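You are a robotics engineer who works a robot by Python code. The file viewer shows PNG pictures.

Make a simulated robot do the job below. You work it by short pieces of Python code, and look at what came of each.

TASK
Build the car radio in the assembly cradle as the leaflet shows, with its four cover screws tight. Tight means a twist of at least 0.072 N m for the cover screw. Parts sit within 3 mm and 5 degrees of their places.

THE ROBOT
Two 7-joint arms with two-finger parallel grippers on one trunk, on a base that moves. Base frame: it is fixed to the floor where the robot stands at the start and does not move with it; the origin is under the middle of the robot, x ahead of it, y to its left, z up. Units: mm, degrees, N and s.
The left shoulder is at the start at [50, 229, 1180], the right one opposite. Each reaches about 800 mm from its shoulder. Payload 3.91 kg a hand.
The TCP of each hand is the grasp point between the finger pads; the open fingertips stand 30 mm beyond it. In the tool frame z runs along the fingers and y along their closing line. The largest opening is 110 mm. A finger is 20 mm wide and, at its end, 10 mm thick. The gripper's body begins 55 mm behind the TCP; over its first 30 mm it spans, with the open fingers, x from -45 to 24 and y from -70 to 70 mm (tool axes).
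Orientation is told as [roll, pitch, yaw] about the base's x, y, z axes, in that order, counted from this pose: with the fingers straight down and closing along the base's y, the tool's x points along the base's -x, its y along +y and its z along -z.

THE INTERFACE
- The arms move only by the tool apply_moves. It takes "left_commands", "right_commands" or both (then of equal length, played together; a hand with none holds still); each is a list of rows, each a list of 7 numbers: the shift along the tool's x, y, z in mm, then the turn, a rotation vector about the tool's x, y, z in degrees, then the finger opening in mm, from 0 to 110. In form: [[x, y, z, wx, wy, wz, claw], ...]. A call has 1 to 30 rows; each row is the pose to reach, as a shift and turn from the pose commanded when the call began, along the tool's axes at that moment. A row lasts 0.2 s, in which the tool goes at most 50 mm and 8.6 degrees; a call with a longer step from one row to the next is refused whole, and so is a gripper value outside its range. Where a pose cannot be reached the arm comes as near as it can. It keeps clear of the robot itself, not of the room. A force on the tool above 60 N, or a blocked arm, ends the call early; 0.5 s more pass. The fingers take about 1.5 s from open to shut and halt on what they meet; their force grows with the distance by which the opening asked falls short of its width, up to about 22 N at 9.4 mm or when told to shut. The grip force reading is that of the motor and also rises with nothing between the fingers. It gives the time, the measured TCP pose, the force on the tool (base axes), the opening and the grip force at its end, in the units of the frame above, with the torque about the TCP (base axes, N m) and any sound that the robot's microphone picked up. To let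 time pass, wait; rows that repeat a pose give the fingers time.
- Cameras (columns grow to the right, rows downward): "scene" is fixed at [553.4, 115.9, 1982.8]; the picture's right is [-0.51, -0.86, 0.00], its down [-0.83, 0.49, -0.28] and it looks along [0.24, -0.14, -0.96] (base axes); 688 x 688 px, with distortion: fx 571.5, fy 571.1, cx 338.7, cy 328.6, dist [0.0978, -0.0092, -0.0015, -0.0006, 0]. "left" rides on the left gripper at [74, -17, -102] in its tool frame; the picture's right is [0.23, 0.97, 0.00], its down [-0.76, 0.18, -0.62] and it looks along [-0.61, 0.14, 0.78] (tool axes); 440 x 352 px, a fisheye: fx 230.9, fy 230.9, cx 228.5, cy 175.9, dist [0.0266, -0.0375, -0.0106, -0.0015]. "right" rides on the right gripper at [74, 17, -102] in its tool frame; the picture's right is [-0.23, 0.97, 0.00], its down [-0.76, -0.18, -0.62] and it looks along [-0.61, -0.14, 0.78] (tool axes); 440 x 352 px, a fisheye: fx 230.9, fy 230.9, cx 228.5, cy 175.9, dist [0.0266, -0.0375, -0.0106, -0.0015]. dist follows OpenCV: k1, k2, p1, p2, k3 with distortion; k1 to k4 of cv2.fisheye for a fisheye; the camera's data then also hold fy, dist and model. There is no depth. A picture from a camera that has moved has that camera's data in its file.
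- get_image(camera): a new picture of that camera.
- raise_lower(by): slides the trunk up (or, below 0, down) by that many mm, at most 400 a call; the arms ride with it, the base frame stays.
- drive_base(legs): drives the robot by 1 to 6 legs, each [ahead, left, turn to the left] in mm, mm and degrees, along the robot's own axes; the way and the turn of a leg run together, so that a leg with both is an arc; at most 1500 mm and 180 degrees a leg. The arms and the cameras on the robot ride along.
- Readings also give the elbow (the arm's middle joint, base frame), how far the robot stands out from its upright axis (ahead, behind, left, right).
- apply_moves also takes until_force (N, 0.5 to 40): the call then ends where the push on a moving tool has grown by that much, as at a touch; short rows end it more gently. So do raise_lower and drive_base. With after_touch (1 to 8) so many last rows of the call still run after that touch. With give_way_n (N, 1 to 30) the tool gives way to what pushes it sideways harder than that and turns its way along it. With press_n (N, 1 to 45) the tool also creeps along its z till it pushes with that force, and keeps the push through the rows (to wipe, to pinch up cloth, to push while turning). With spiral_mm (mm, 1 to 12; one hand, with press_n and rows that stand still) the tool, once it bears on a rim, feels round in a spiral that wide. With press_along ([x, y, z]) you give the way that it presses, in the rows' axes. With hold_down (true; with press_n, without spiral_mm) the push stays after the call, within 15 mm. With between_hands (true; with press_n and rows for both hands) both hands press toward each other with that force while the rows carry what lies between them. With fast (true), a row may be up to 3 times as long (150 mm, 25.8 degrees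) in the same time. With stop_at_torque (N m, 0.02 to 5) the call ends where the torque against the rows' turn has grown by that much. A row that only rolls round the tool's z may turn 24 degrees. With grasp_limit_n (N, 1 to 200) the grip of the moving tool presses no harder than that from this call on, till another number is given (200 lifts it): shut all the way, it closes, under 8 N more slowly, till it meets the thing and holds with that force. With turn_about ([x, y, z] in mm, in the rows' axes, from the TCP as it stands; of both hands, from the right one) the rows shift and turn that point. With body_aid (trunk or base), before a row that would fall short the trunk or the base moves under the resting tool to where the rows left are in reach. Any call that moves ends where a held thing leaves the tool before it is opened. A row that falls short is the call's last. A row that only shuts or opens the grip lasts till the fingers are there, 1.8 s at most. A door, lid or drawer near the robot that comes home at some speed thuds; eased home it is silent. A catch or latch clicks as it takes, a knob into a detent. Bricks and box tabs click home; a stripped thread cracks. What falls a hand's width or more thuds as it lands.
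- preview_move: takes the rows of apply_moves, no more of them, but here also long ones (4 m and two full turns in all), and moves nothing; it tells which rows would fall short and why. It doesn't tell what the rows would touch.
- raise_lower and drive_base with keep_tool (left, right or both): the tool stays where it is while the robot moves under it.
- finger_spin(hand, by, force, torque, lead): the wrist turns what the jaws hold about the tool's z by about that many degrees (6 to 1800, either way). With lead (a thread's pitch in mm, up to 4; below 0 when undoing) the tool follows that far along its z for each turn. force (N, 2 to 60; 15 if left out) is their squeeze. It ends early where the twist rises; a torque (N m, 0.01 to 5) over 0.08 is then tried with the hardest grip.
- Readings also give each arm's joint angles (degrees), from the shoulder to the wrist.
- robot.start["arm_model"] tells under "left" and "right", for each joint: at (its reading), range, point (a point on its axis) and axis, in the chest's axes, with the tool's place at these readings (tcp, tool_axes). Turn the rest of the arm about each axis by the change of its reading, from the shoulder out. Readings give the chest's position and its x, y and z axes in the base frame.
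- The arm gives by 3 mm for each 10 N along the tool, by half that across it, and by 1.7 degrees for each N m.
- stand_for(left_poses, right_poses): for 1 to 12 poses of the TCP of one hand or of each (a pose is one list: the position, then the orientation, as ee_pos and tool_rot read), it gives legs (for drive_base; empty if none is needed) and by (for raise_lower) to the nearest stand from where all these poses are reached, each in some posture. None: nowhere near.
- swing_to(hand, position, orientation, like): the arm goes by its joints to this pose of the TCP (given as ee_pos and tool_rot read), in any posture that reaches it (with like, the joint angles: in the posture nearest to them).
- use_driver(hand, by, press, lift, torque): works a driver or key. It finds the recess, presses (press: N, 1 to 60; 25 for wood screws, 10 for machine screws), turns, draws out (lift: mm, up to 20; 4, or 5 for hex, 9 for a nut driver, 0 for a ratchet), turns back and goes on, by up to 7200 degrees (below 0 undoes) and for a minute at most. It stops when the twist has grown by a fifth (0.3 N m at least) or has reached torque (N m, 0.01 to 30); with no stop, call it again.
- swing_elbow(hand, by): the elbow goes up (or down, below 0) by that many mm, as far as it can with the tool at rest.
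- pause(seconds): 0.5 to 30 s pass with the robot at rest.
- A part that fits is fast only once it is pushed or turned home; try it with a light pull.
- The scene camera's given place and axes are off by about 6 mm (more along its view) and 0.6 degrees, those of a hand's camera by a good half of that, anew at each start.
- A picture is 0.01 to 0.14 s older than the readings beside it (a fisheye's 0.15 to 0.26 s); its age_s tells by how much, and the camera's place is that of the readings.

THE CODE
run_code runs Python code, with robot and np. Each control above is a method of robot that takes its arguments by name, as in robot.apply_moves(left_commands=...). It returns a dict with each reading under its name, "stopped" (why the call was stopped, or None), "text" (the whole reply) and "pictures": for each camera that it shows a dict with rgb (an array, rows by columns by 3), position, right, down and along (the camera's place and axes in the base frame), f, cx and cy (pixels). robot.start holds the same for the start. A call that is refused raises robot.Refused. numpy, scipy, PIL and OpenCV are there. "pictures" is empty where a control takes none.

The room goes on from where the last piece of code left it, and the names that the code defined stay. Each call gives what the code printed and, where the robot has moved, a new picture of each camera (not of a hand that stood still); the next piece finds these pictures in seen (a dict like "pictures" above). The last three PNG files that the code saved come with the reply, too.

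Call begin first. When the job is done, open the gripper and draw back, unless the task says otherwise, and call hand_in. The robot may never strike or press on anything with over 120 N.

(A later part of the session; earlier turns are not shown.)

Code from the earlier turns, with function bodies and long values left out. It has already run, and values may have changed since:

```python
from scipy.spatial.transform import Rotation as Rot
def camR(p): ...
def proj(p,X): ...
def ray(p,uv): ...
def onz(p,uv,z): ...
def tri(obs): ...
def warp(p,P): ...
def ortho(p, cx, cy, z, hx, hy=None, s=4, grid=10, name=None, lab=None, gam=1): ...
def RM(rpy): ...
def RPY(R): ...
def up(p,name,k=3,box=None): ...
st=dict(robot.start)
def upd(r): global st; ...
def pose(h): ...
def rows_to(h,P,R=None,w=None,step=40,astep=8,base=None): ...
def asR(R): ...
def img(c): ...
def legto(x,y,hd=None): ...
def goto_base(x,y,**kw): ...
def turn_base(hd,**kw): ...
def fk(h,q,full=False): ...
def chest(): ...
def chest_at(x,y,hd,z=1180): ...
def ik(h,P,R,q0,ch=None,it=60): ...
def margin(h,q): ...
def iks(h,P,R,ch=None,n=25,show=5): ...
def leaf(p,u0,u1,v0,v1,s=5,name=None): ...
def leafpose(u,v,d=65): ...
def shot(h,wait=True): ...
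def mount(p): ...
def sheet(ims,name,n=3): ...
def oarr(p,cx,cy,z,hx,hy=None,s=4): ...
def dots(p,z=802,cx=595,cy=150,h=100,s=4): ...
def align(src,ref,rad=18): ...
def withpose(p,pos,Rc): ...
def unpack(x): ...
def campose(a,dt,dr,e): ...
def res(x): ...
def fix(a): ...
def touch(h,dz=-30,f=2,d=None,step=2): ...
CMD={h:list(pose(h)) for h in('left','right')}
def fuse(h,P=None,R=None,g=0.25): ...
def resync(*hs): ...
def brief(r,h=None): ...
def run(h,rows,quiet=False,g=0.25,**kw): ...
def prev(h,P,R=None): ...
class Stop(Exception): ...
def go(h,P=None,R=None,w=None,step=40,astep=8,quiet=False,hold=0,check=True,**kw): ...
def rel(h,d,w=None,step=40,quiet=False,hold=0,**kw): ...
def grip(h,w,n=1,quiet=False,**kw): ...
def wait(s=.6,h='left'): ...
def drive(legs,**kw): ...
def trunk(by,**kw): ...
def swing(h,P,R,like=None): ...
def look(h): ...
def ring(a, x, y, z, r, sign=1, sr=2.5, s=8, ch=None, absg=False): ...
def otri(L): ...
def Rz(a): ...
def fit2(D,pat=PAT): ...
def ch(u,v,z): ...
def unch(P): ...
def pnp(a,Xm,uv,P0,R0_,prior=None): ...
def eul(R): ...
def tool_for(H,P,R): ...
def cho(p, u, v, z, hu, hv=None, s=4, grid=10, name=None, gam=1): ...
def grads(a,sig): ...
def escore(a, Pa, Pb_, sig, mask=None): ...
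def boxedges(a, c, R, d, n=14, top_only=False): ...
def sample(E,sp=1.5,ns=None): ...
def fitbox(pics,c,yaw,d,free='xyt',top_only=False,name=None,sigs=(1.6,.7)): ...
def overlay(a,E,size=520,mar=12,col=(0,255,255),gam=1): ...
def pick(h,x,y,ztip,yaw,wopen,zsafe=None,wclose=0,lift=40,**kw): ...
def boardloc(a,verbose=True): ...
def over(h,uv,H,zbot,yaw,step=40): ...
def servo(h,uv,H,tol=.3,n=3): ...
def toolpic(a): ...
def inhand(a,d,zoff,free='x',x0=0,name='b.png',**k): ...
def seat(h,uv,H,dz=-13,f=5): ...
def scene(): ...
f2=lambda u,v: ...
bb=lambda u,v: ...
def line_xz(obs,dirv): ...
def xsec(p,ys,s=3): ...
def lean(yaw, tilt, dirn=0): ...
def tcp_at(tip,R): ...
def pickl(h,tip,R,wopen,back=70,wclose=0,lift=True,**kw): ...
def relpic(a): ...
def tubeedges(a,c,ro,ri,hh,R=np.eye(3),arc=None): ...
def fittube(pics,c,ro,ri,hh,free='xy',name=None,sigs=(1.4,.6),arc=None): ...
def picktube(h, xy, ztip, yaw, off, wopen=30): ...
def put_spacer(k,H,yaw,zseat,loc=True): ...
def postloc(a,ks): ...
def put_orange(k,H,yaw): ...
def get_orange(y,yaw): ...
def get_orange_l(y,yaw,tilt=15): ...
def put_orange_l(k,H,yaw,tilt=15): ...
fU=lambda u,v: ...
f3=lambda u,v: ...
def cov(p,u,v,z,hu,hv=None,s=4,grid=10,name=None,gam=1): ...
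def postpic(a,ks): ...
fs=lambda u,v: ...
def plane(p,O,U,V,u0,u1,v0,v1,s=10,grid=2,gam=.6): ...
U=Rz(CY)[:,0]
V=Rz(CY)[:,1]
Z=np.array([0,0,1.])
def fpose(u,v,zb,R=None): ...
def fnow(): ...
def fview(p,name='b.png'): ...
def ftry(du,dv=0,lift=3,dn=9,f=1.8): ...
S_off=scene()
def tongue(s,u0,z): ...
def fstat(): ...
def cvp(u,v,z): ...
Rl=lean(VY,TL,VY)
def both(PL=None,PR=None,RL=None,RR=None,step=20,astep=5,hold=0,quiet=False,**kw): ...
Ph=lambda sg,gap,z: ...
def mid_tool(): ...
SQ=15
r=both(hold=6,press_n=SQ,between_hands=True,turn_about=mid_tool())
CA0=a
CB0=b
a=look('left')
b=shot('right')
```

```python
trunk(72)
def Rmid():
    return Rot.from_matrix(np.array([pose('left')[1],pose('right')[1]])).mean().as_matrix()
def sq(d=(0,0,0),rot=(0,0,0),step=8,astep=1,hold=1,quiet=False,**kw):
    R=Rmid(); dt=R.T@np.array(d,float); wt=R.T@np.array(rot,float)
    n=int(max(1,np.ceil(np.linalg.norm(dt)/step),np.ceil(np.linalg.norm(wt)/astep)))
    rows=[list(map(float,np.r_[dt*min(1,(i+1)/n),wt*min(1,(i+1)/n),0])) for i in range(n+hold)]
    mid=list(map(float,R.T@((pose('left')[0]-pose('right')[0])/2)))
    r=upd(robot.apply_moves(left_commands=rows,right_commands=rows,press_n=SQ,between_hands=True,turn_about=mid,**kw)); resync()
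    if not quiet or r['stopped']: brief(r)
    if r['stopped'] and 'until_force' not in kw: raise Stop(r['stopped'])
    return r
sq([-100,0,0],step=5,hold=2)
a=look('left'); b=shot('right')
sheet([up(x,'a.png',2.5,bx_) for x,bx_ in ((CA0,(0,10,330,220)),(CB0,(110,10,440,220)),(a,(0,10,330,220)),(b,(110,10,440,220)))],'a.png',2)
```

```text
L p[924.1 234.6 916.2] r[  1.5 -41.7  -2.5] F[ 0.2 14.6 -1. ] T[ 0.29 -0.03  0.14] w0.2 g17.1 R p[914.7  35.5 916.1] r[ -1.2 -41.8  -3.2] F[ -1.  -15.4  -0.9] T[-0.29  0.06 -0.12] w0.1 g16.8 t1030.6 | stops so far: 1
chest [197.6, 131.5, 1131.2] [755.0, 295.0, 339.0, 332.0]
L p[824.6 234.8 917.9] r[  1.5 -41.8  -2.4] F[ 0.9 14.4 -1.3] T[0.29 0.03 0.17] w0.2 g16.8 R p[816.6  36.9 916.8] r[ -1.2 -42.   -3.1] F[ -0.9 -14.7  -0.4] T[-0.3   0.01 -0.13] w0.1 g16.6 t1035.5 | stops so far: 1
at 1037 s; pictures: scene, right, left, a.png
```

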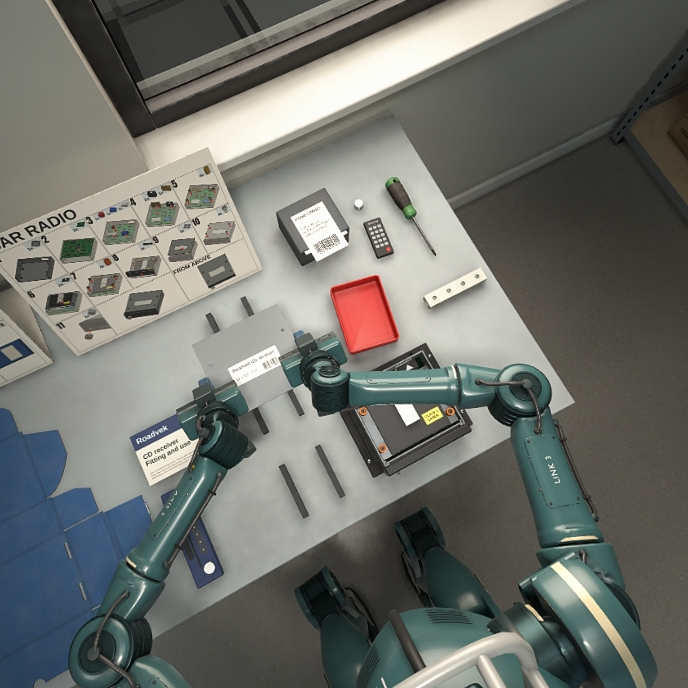

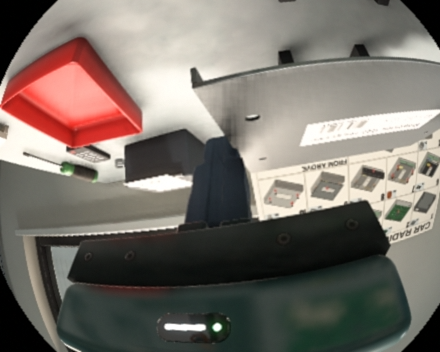

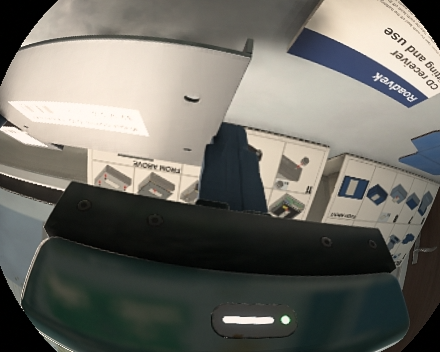

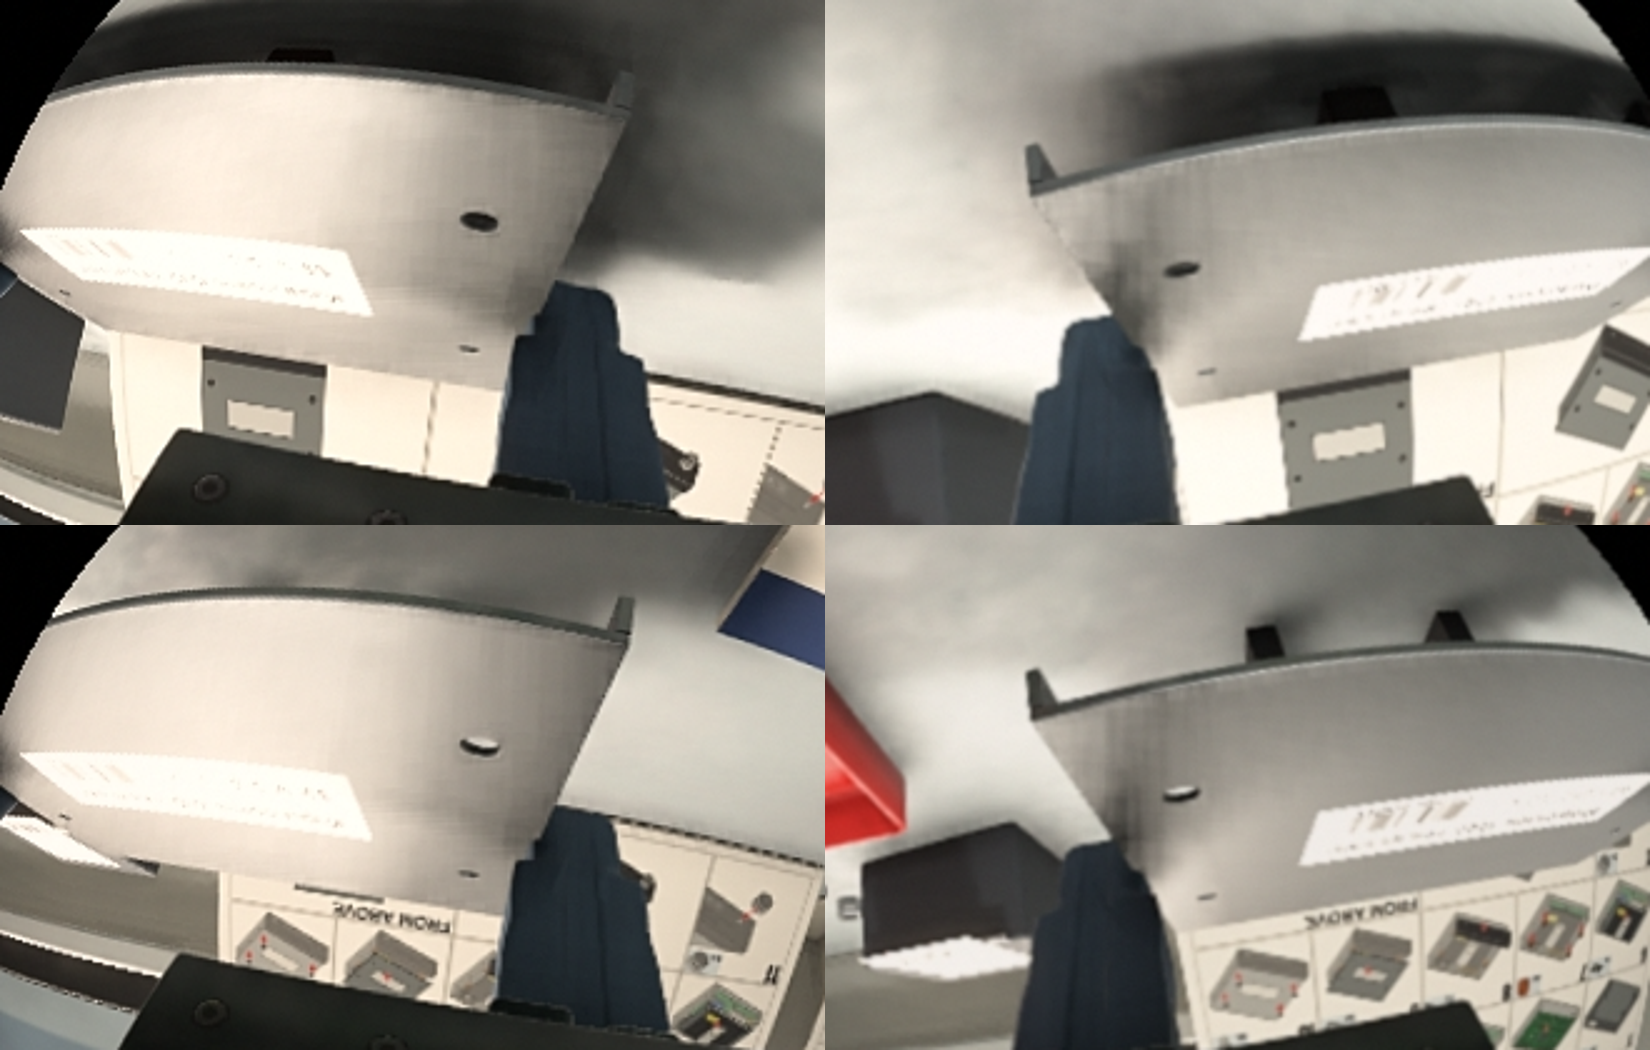

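```python
bx,by,bh=st['robot x, y, heading']
goto_base(bx-214,by-211.5)
wait(.5); brief(None)
mid=(pose('left')[0]+pose('right')[0])/2; print('mid',unch(mid), 'yaw',np.degrees(np.arctan2(*(lambda d:(-d[0],d[1]))(pose('left')[0]-pose('right')[0]))))
a=look('left'); b=shot('right'); s=scene()
zc=mid[2]-14.5
cho(s,10,0,zc,110,120,s=4,grid=10,name='b.png')
sheet([up(a,'a.png',2),up(b,'a.png',2)],'a.png',2)
sheet([cov(CA0,-40,60,824.5,45,45,s=8,grid=5),cho(a,-40,60,zc,45,45,s=8,grid=5)],'c.png',2)
```

```text
base [-16.6, -79.2, -0.2] L [610.2, 26.9, 917.6] R [601.8, -173.8, 916.7] 
L p[610.2  26.7 917.7] r[  1.3 -41.7  -2.5] F[ 1.3 15.7 -0.9] T[0.29 0.02 0.15] w0.2 g17.3 t1047.6 | stops so far: 1
L p[610.2  26.7 917.7] r[  1.3 -41.7  -2.5] F[ 1.3 15.7 -0.9] T[0.29 0.02 0.15] w0.2 g17.3 R p[ 601.7 -174.   916.9] r[ -1.2 -42.   -3.1] F[ -0.8 -15.3  -1.2] T[-0.29  0.06 -0.12] w0.1 g16.3 t1047.6
mid [  0.21   2.62 917.3 ] yaw -2.425128338704444
at 1049 s; pictures: scene, right, left, b.png, a.png, c.png
```

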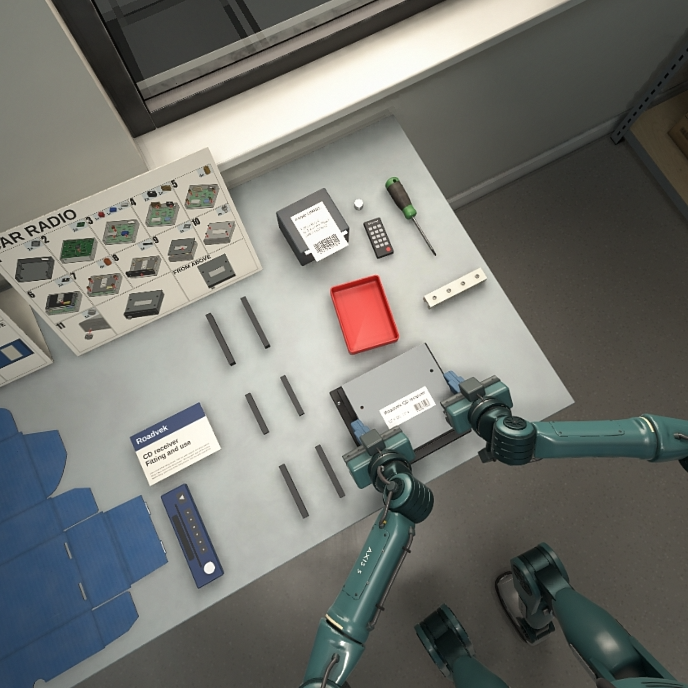

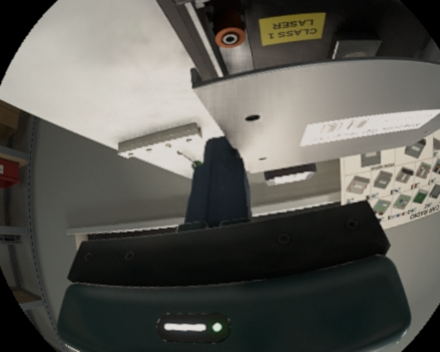

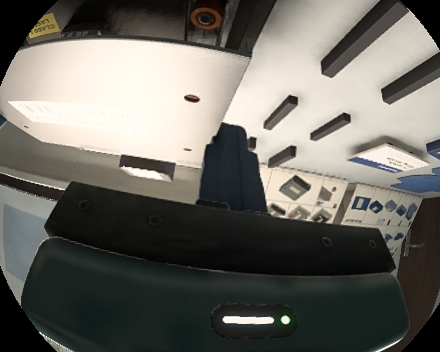

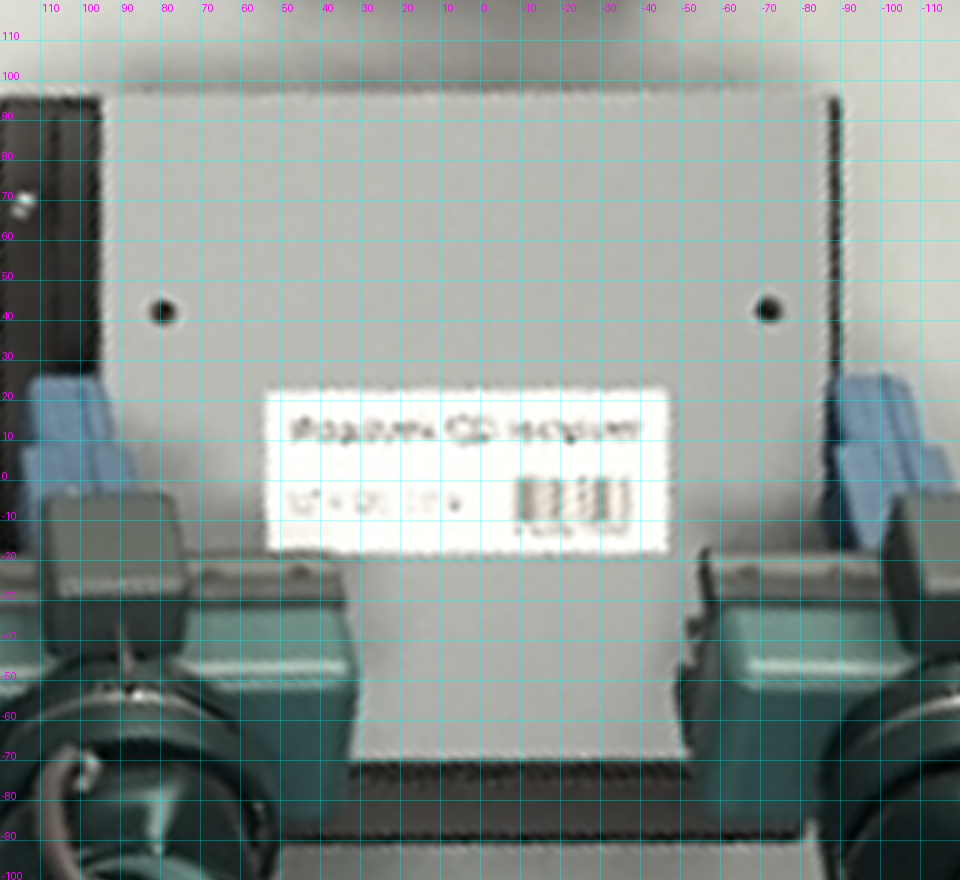

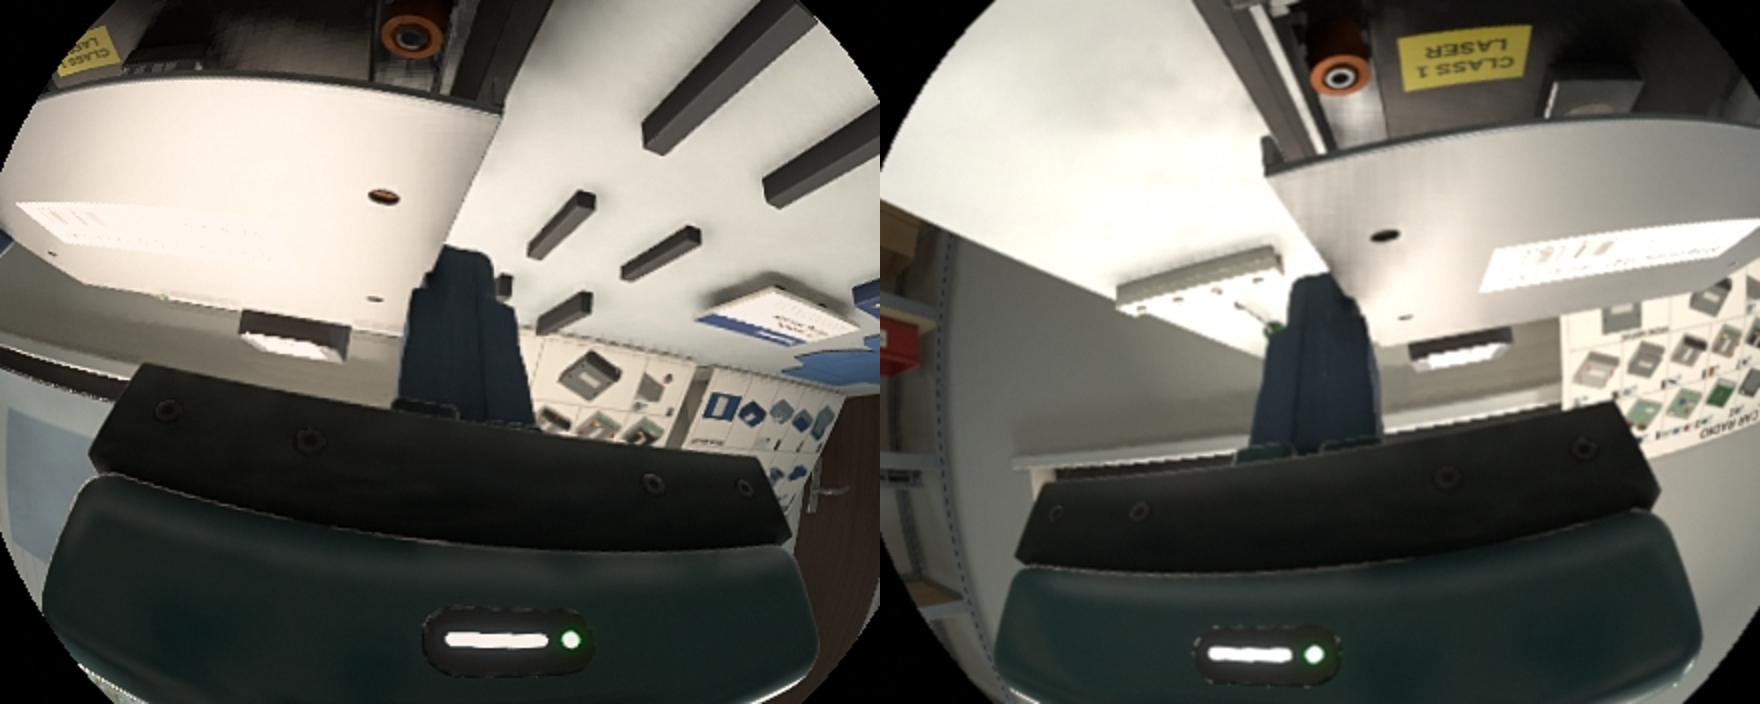

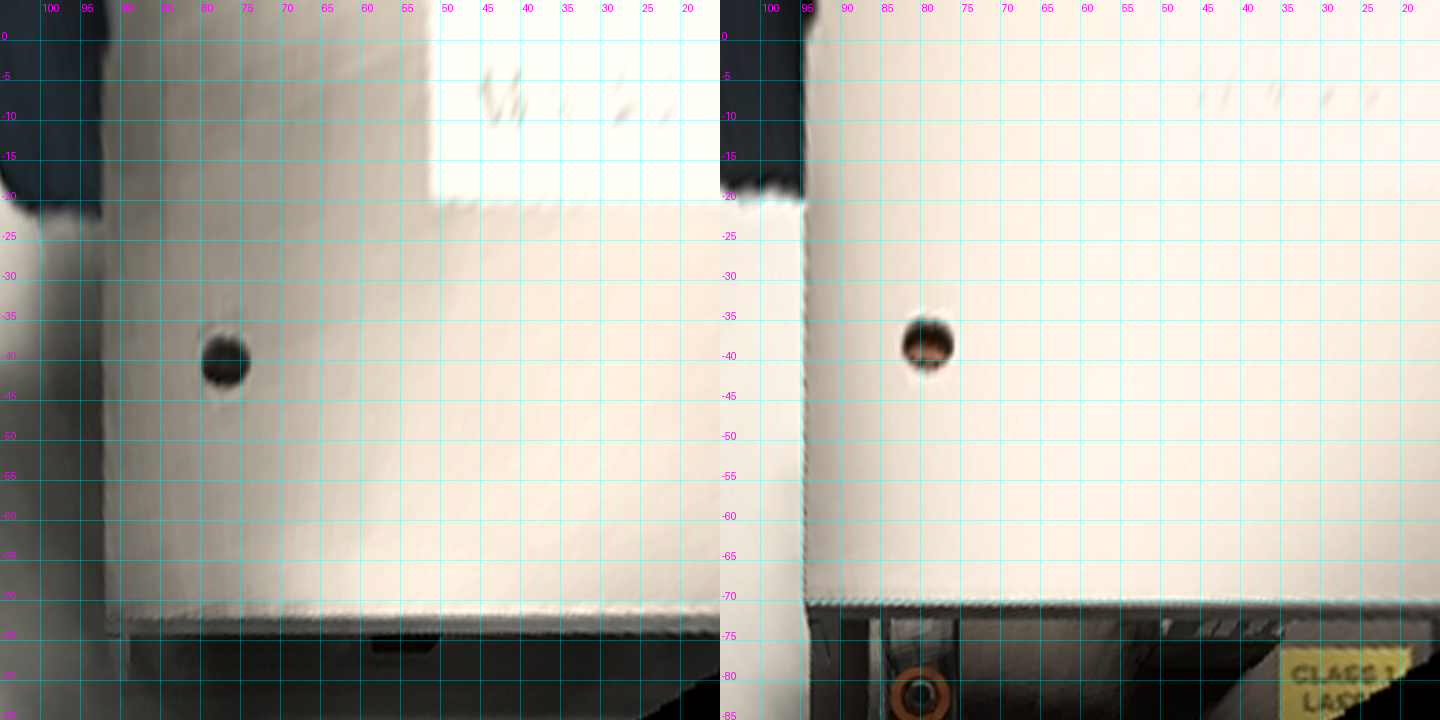

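```python
def cmid():
    m=(pose('left')[0]+pose('right')[0])/2; return unch(m)
sq(-0.8*U-3*V+[0,0,-32],step=3,hold=3)
print(cmid()); zc=cmid()[2]-14.5
a=look('left'); b=shot('right'); s=scene()
cho(s,10,0,zc,110,120,s=4,grid=10,name='b.png')
sheet([up(a,'a.png',6,(170,0,290,120)),up(b,'a.png',6,(150,20,270,140))],'a.png',2)
sheet([cho(a,-50,70,zc,30,30,s=12,grid=5),plane(a,ch(-71,0,0),-V,Z,-100,-40,835,895,s=12,grid=2)],'c.png',2)
```

```text
L p[609.3  23.4 886. ] r[  1.6 -41.7  -2.6] F[ 1.5 15.7 -0.2] T[ 0.25 -0.02  0.18] w0.2 g17.3 R p[ 600.8 -175.8  885.8] r[ -1.2 -42.   -3.1] F[ -1.1 -15.5  -1. ] T[-0.27  0.04 -0.08] w0.1 g17.0 t1051.6 | stops so far: 1
[ -0.57   0.03 885.9 ]
at 1053 s; pictures: scene, right, left, b.png, a.png, c.png
```

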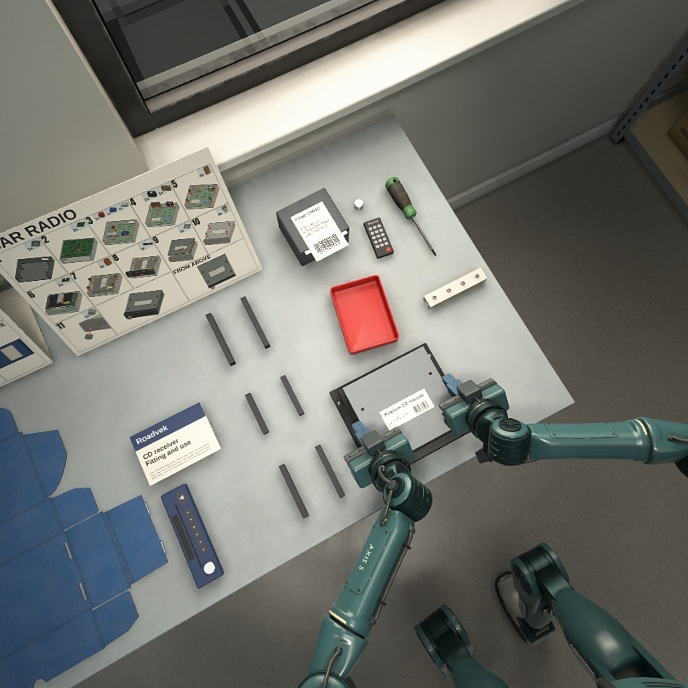

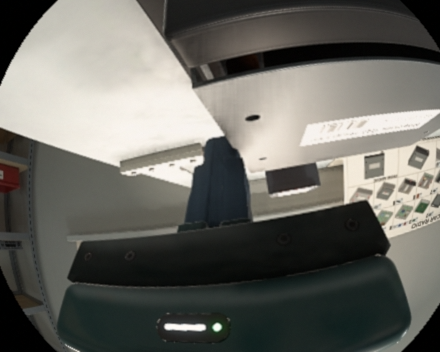

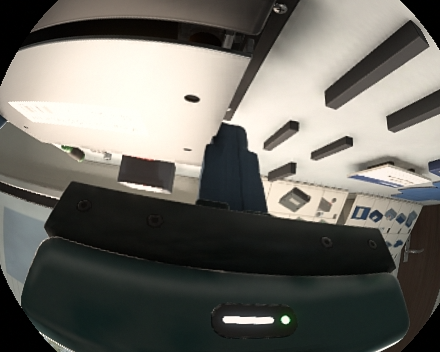

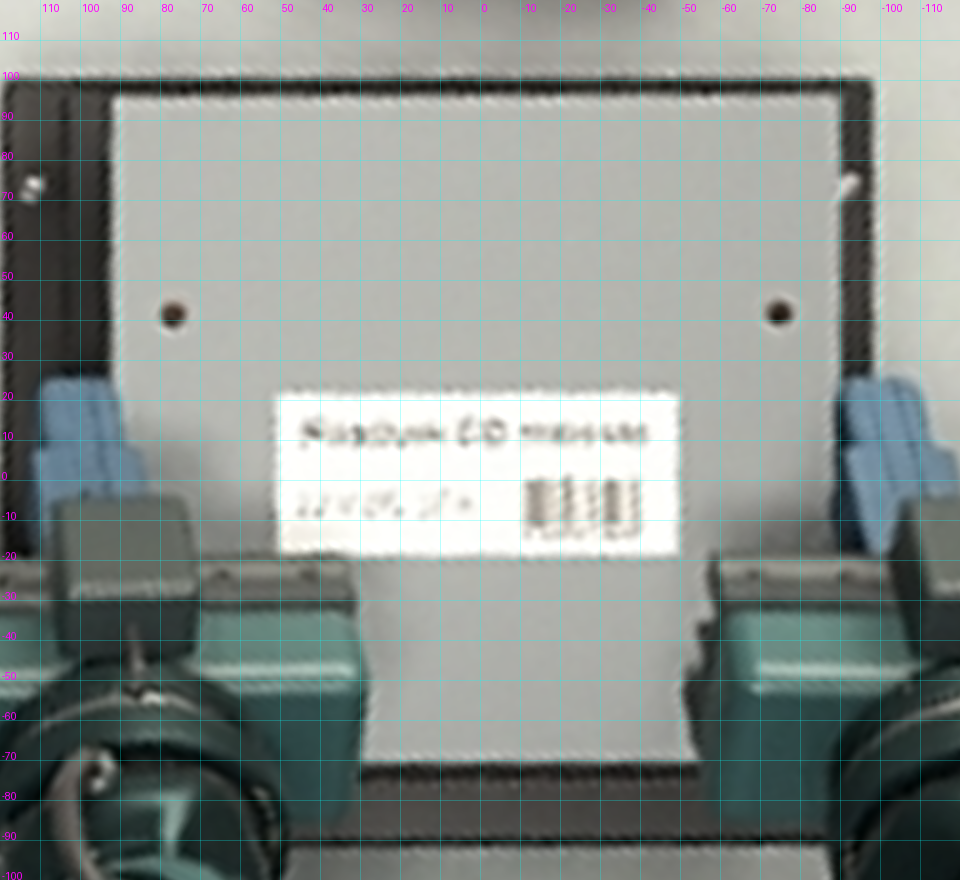

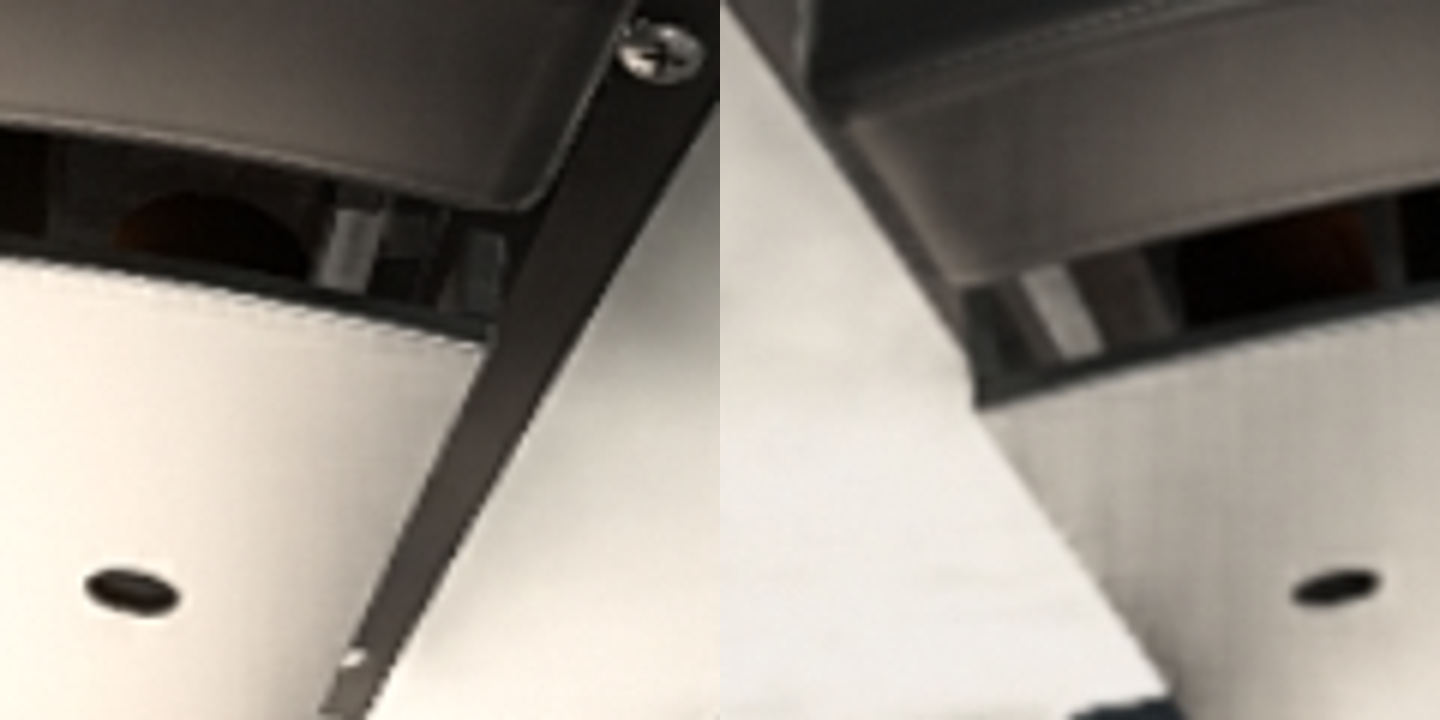

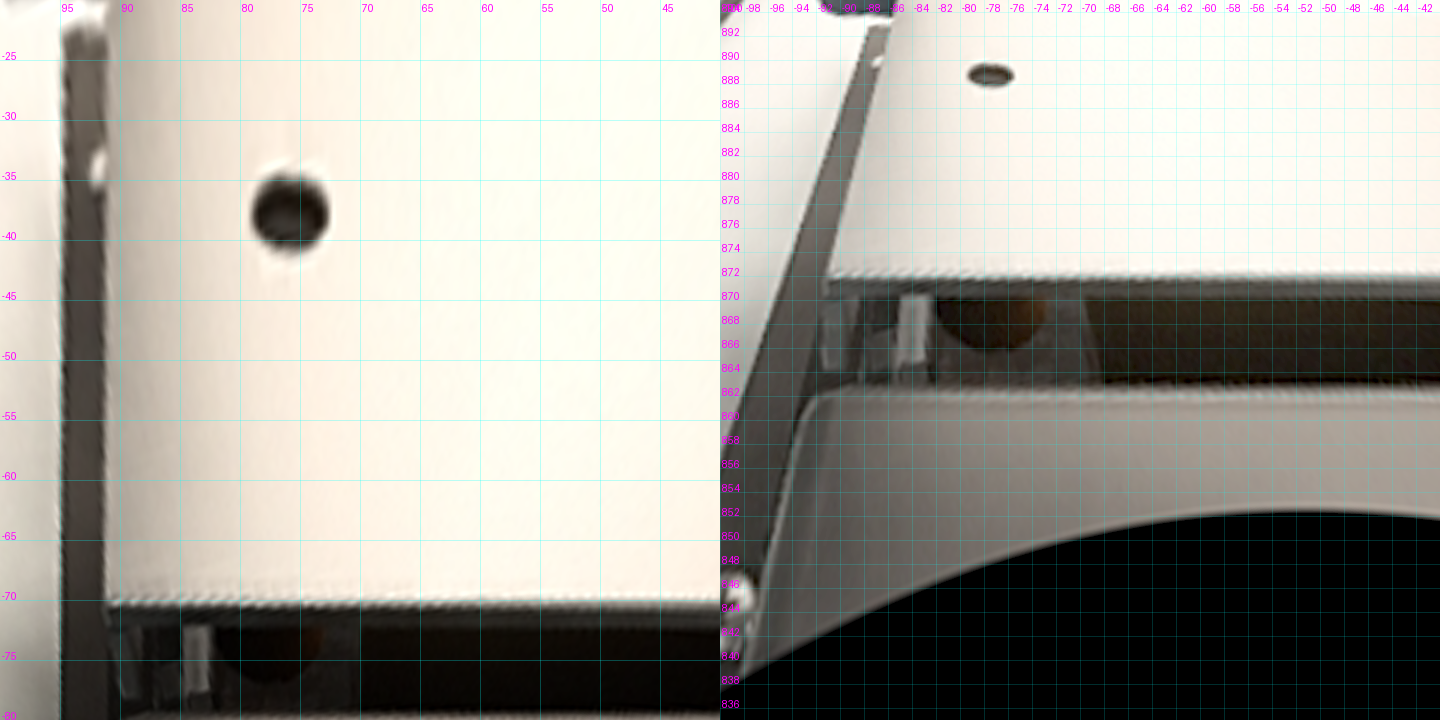

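```python
def net():
    wait(.6) if False else None
    L=np.array(st['left_mean force']);R=np.array(st['right_mean force']); print('  mid',cmid(),'net',L+R,'L',L,'R',R); return L+R
for dz,du in ((-4,-.6),(-3,0),(-2,0),(-1.5,0),(-1.2,0)):
    sq(du*U+[0,0,dz],step=1,hold=4,quiet=True)
    n=net()
    if n[2]>1.5 or abs(n[1])>4: break
a=look('left'); b=shot('right'); s=scene(); zc=cmid()[2]-14.5
sheet([up(a,'a.png',6,(170,0,290,120)),up(b,'a.png',6,(150,20,270,140))],'a.png',2)
sheet([cho(a,-50,70,zc,30,30,s=12,grid=5),plane(a,ch(-71,0,0),-V,Z,-100,-40,835,895,s=12,grid=2)],'c.png',2)
```

```text
mid [ -1.01  -0.14 880.1 ] net [ 0.22  0.41 -1.8 ] L [ 0.63 15.14 -0.81] R [ -0.41 -14.73  -0.99]
  mid [ -1.34  -0.65 878.75] net [-0.04  0.08 -1.35] L [ 0.84 14.8  -0.51] R [ -0.88 -14.72  -0.84]
  mid [ -1.59  -0.61 876.45] net [-0.09  0.41 -1.11] L [ 0.79 15.22 -0.27] R [ -0.88 -14.81  -0.84]
  mid [ -1.64  -0.67 876.25] net [0.87 0.04 2.66] L [ 1.81 15.    1.69] R [ -0.94 -14.96   0.97]
at 1060 s; pictures: scene, right, left, a.png, c.png
```

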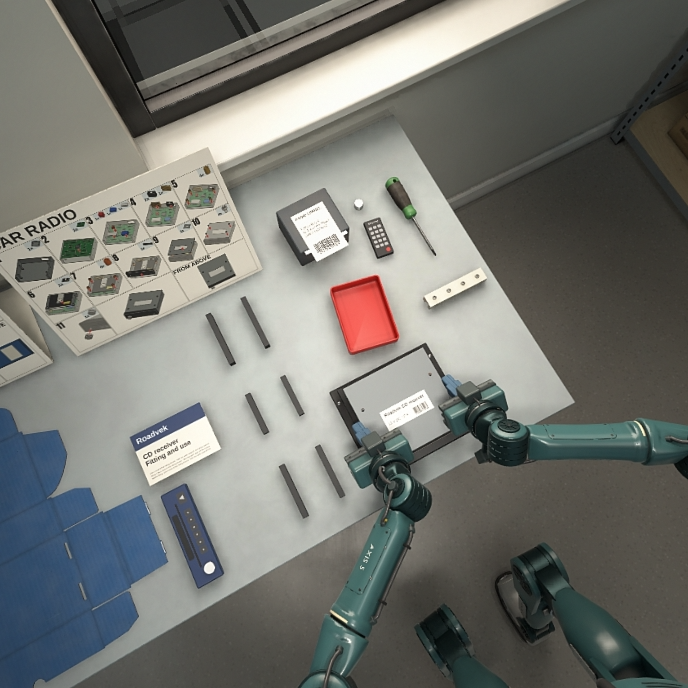

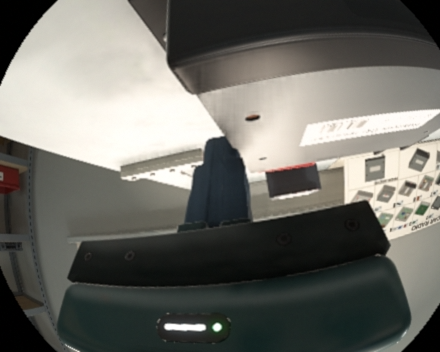

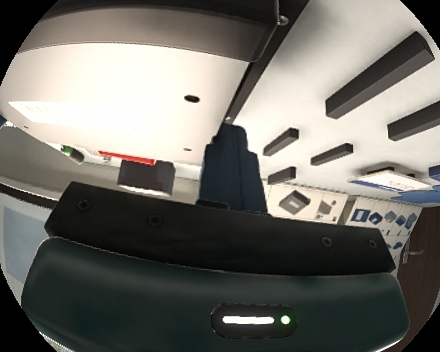

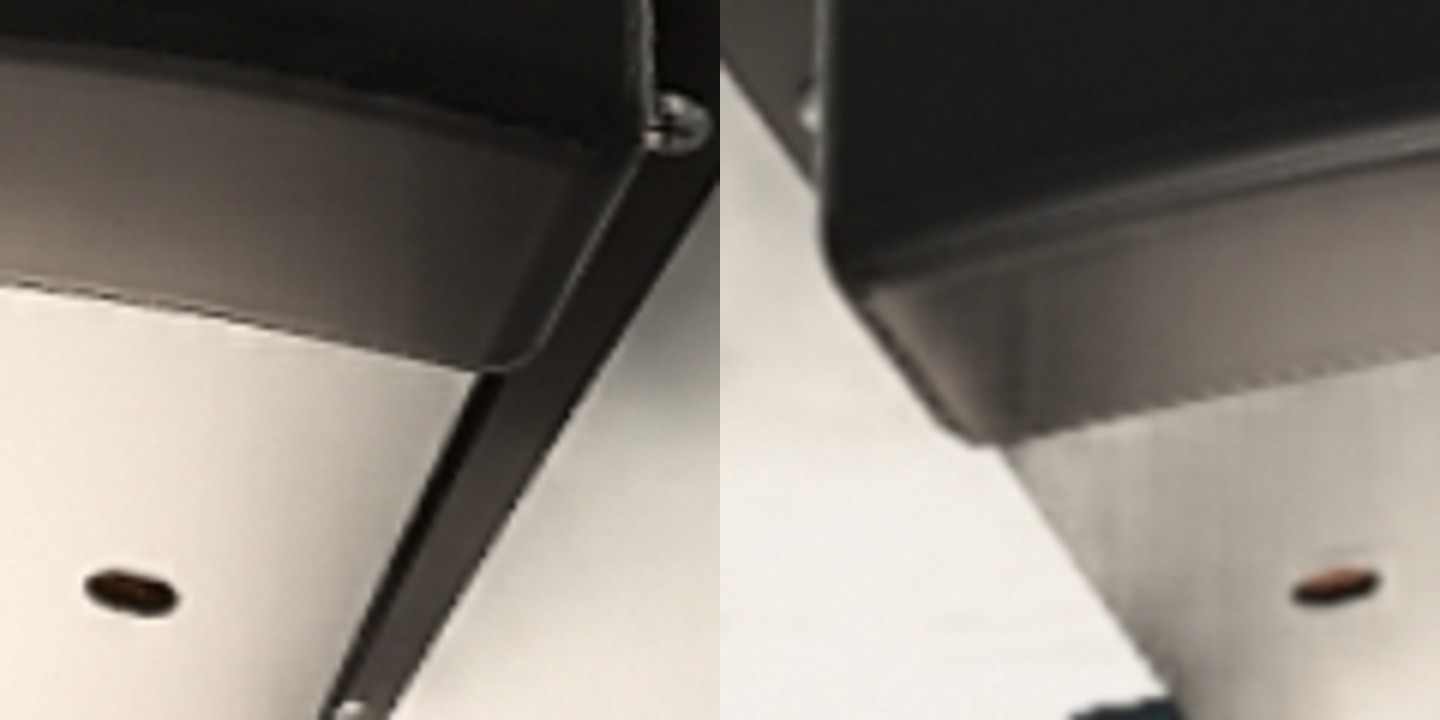

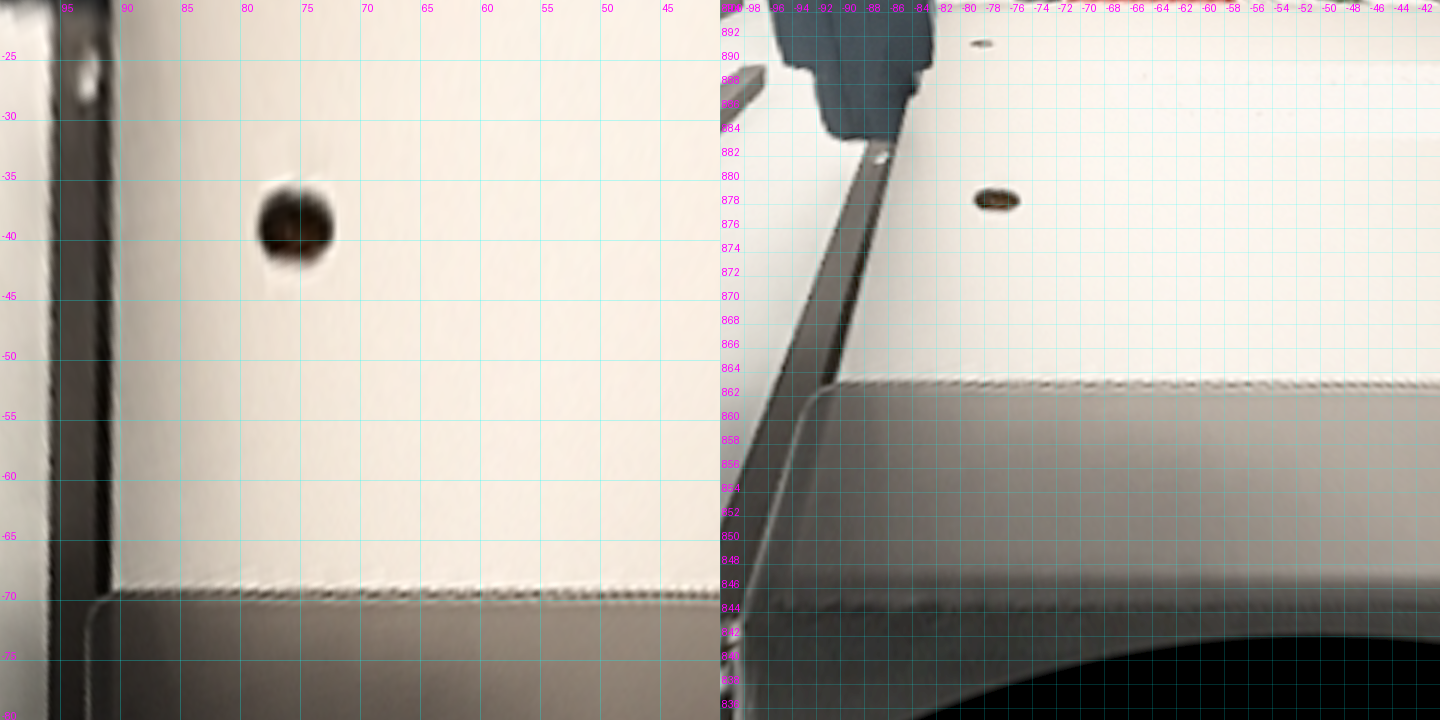

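```python
ims=[]
for v in (76,-76):
    ims+= [cho(S_off,40,v,859.2,12,12,s=15,grid=2),cho(s,40,v,861.5,12,12,s=15,grid=2)]
sheet(ims,'a.png',4)
cho(s,10,0,861.5,110,120,s=4,grid=10,name='b.png')
```

```text
at 1060 s; pictures: a.png, b.png
```

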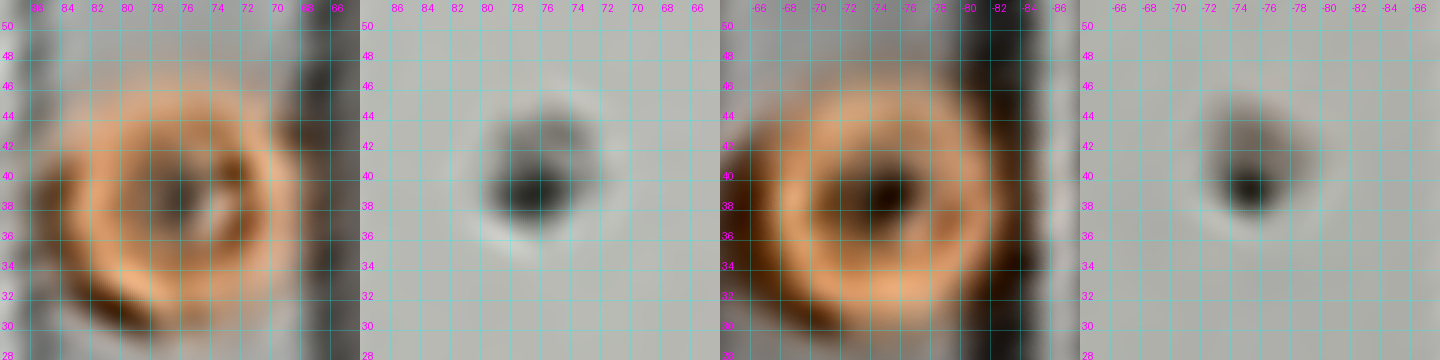

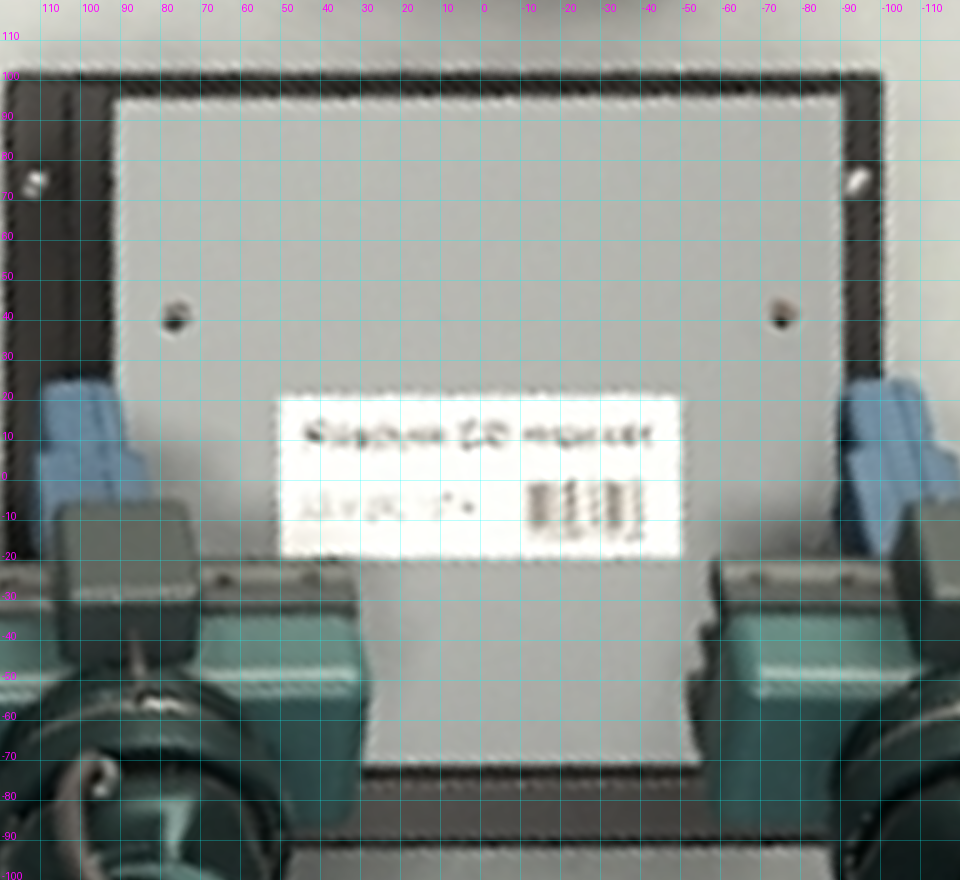

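```python
sq(-1.0*U+[0,0,0.8],step=1,hold=4,quiet=True); n=net()
if n[0]<3: sq(-1.0*U,step=1,hold=4,quiet=True); n=net()
s=scene()
ims=[]
for v in (76,-76):
    ims+= [cho(S_off,40,v,859.2,12,12,s=15,grid=2),cho(s,40,v,861.5,12,12,s=15,grid=2)]
sheet(ims,'a.png',4)
```

```text
mid [ -2.1   -0.44 875.9 ] net [ 0.72 -0.04  0.09] L [ 1.49 15.18  0.11] R [ -0.77 -15.22  -0.02]
  mid [ -2.6   -0.46 876.5 ] net [ 0.17 -0.39  0.28] L [ 1.18 14.57  0.46] R [ -1.01 -14.96  -0.18]
at 1063 s; pictures: scene, a.png
```

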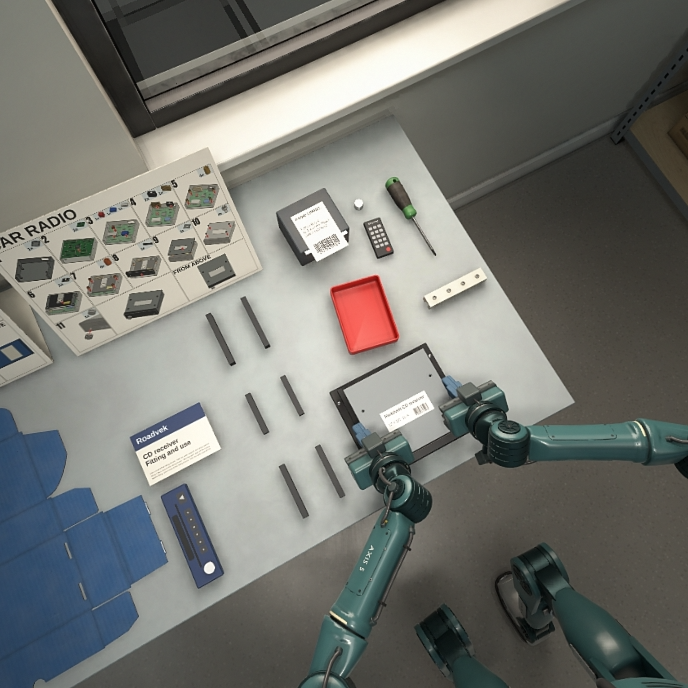

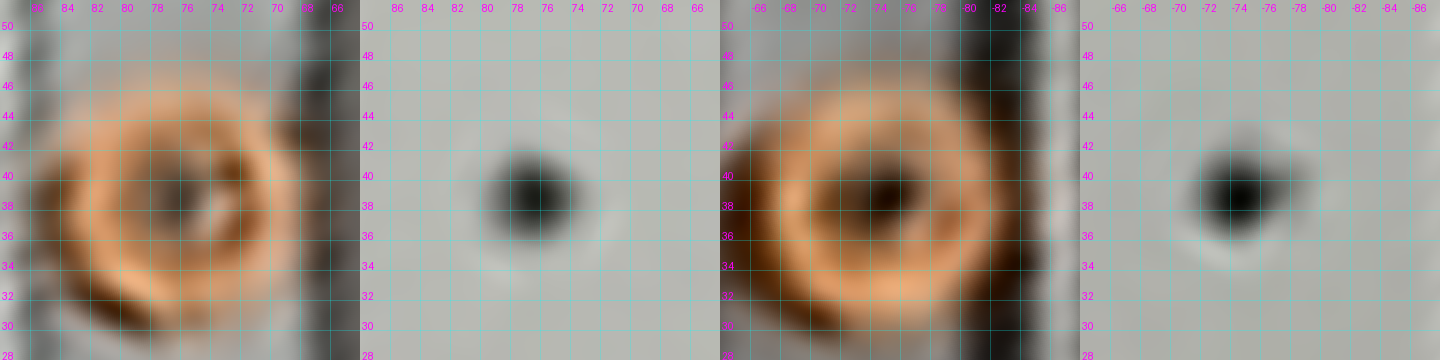

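```python
sq([0,0,-1.2],step=1,hold=4,quiet=True); n=net()
resync()
both(CMD['left'][0]+4*V,CMD['right'][0]-4*V,step=1,hold=1)
both(CMD['left'][0]+15*V,CMD['right'][0]-15*V,step=5,quiet=True)
both(CMD['left'][0]+[0,0,110],CMD['right'][0]+[0,0,110],step=20)
s=scene()
ims=[]
for u in (40,-40):
  for v in (76,-76):
    ims+= [cho(S_off,u,v,859.2,12,12,s=15,grid=2),cho(s,u,v,861.5,12,12,s=15,grid=2)]
sheet(ims,'a.png',4)
```

```text
mid [ -2.6   -0.56 876.5 ] net [0.15 0.13 3.58] L [ 1.3  15.16  2.02] R [ -1.15 -15.03   1.56]
L p[606.5  23.8 876.6] r[  1.  -41.9  -2.6] F[0.5 9.8 1.7] T[ 0.16 -0.03  0.11] w0.2 g17.1 R p[ 599.4 -177.2  876.2] r[ -0.7 -42.3  -3.1] F[ 0.7 -9.7  0.3] T[-0.19  0.01 -0.05] w0.1 g16.7 t1065.5 | stops so far: 1
L p[606.3  32.6 986.1] r[  0.  -41.8  -2.7] F[-0.5 -0.7  1.1] T[ 0.01 -0.01  0.01] w0.2 g17.5 R p[ 596.7 -187.8  987.4] r[  0.2 -42.1  -3.1] F[ 0.2 -0.1  0. ] T[ 0.02  0.03 -0.01] w0.1 g17.5 t1068.2 | stops so far: 1
at 1068 s; pictures: scene, right, left, a.png
```

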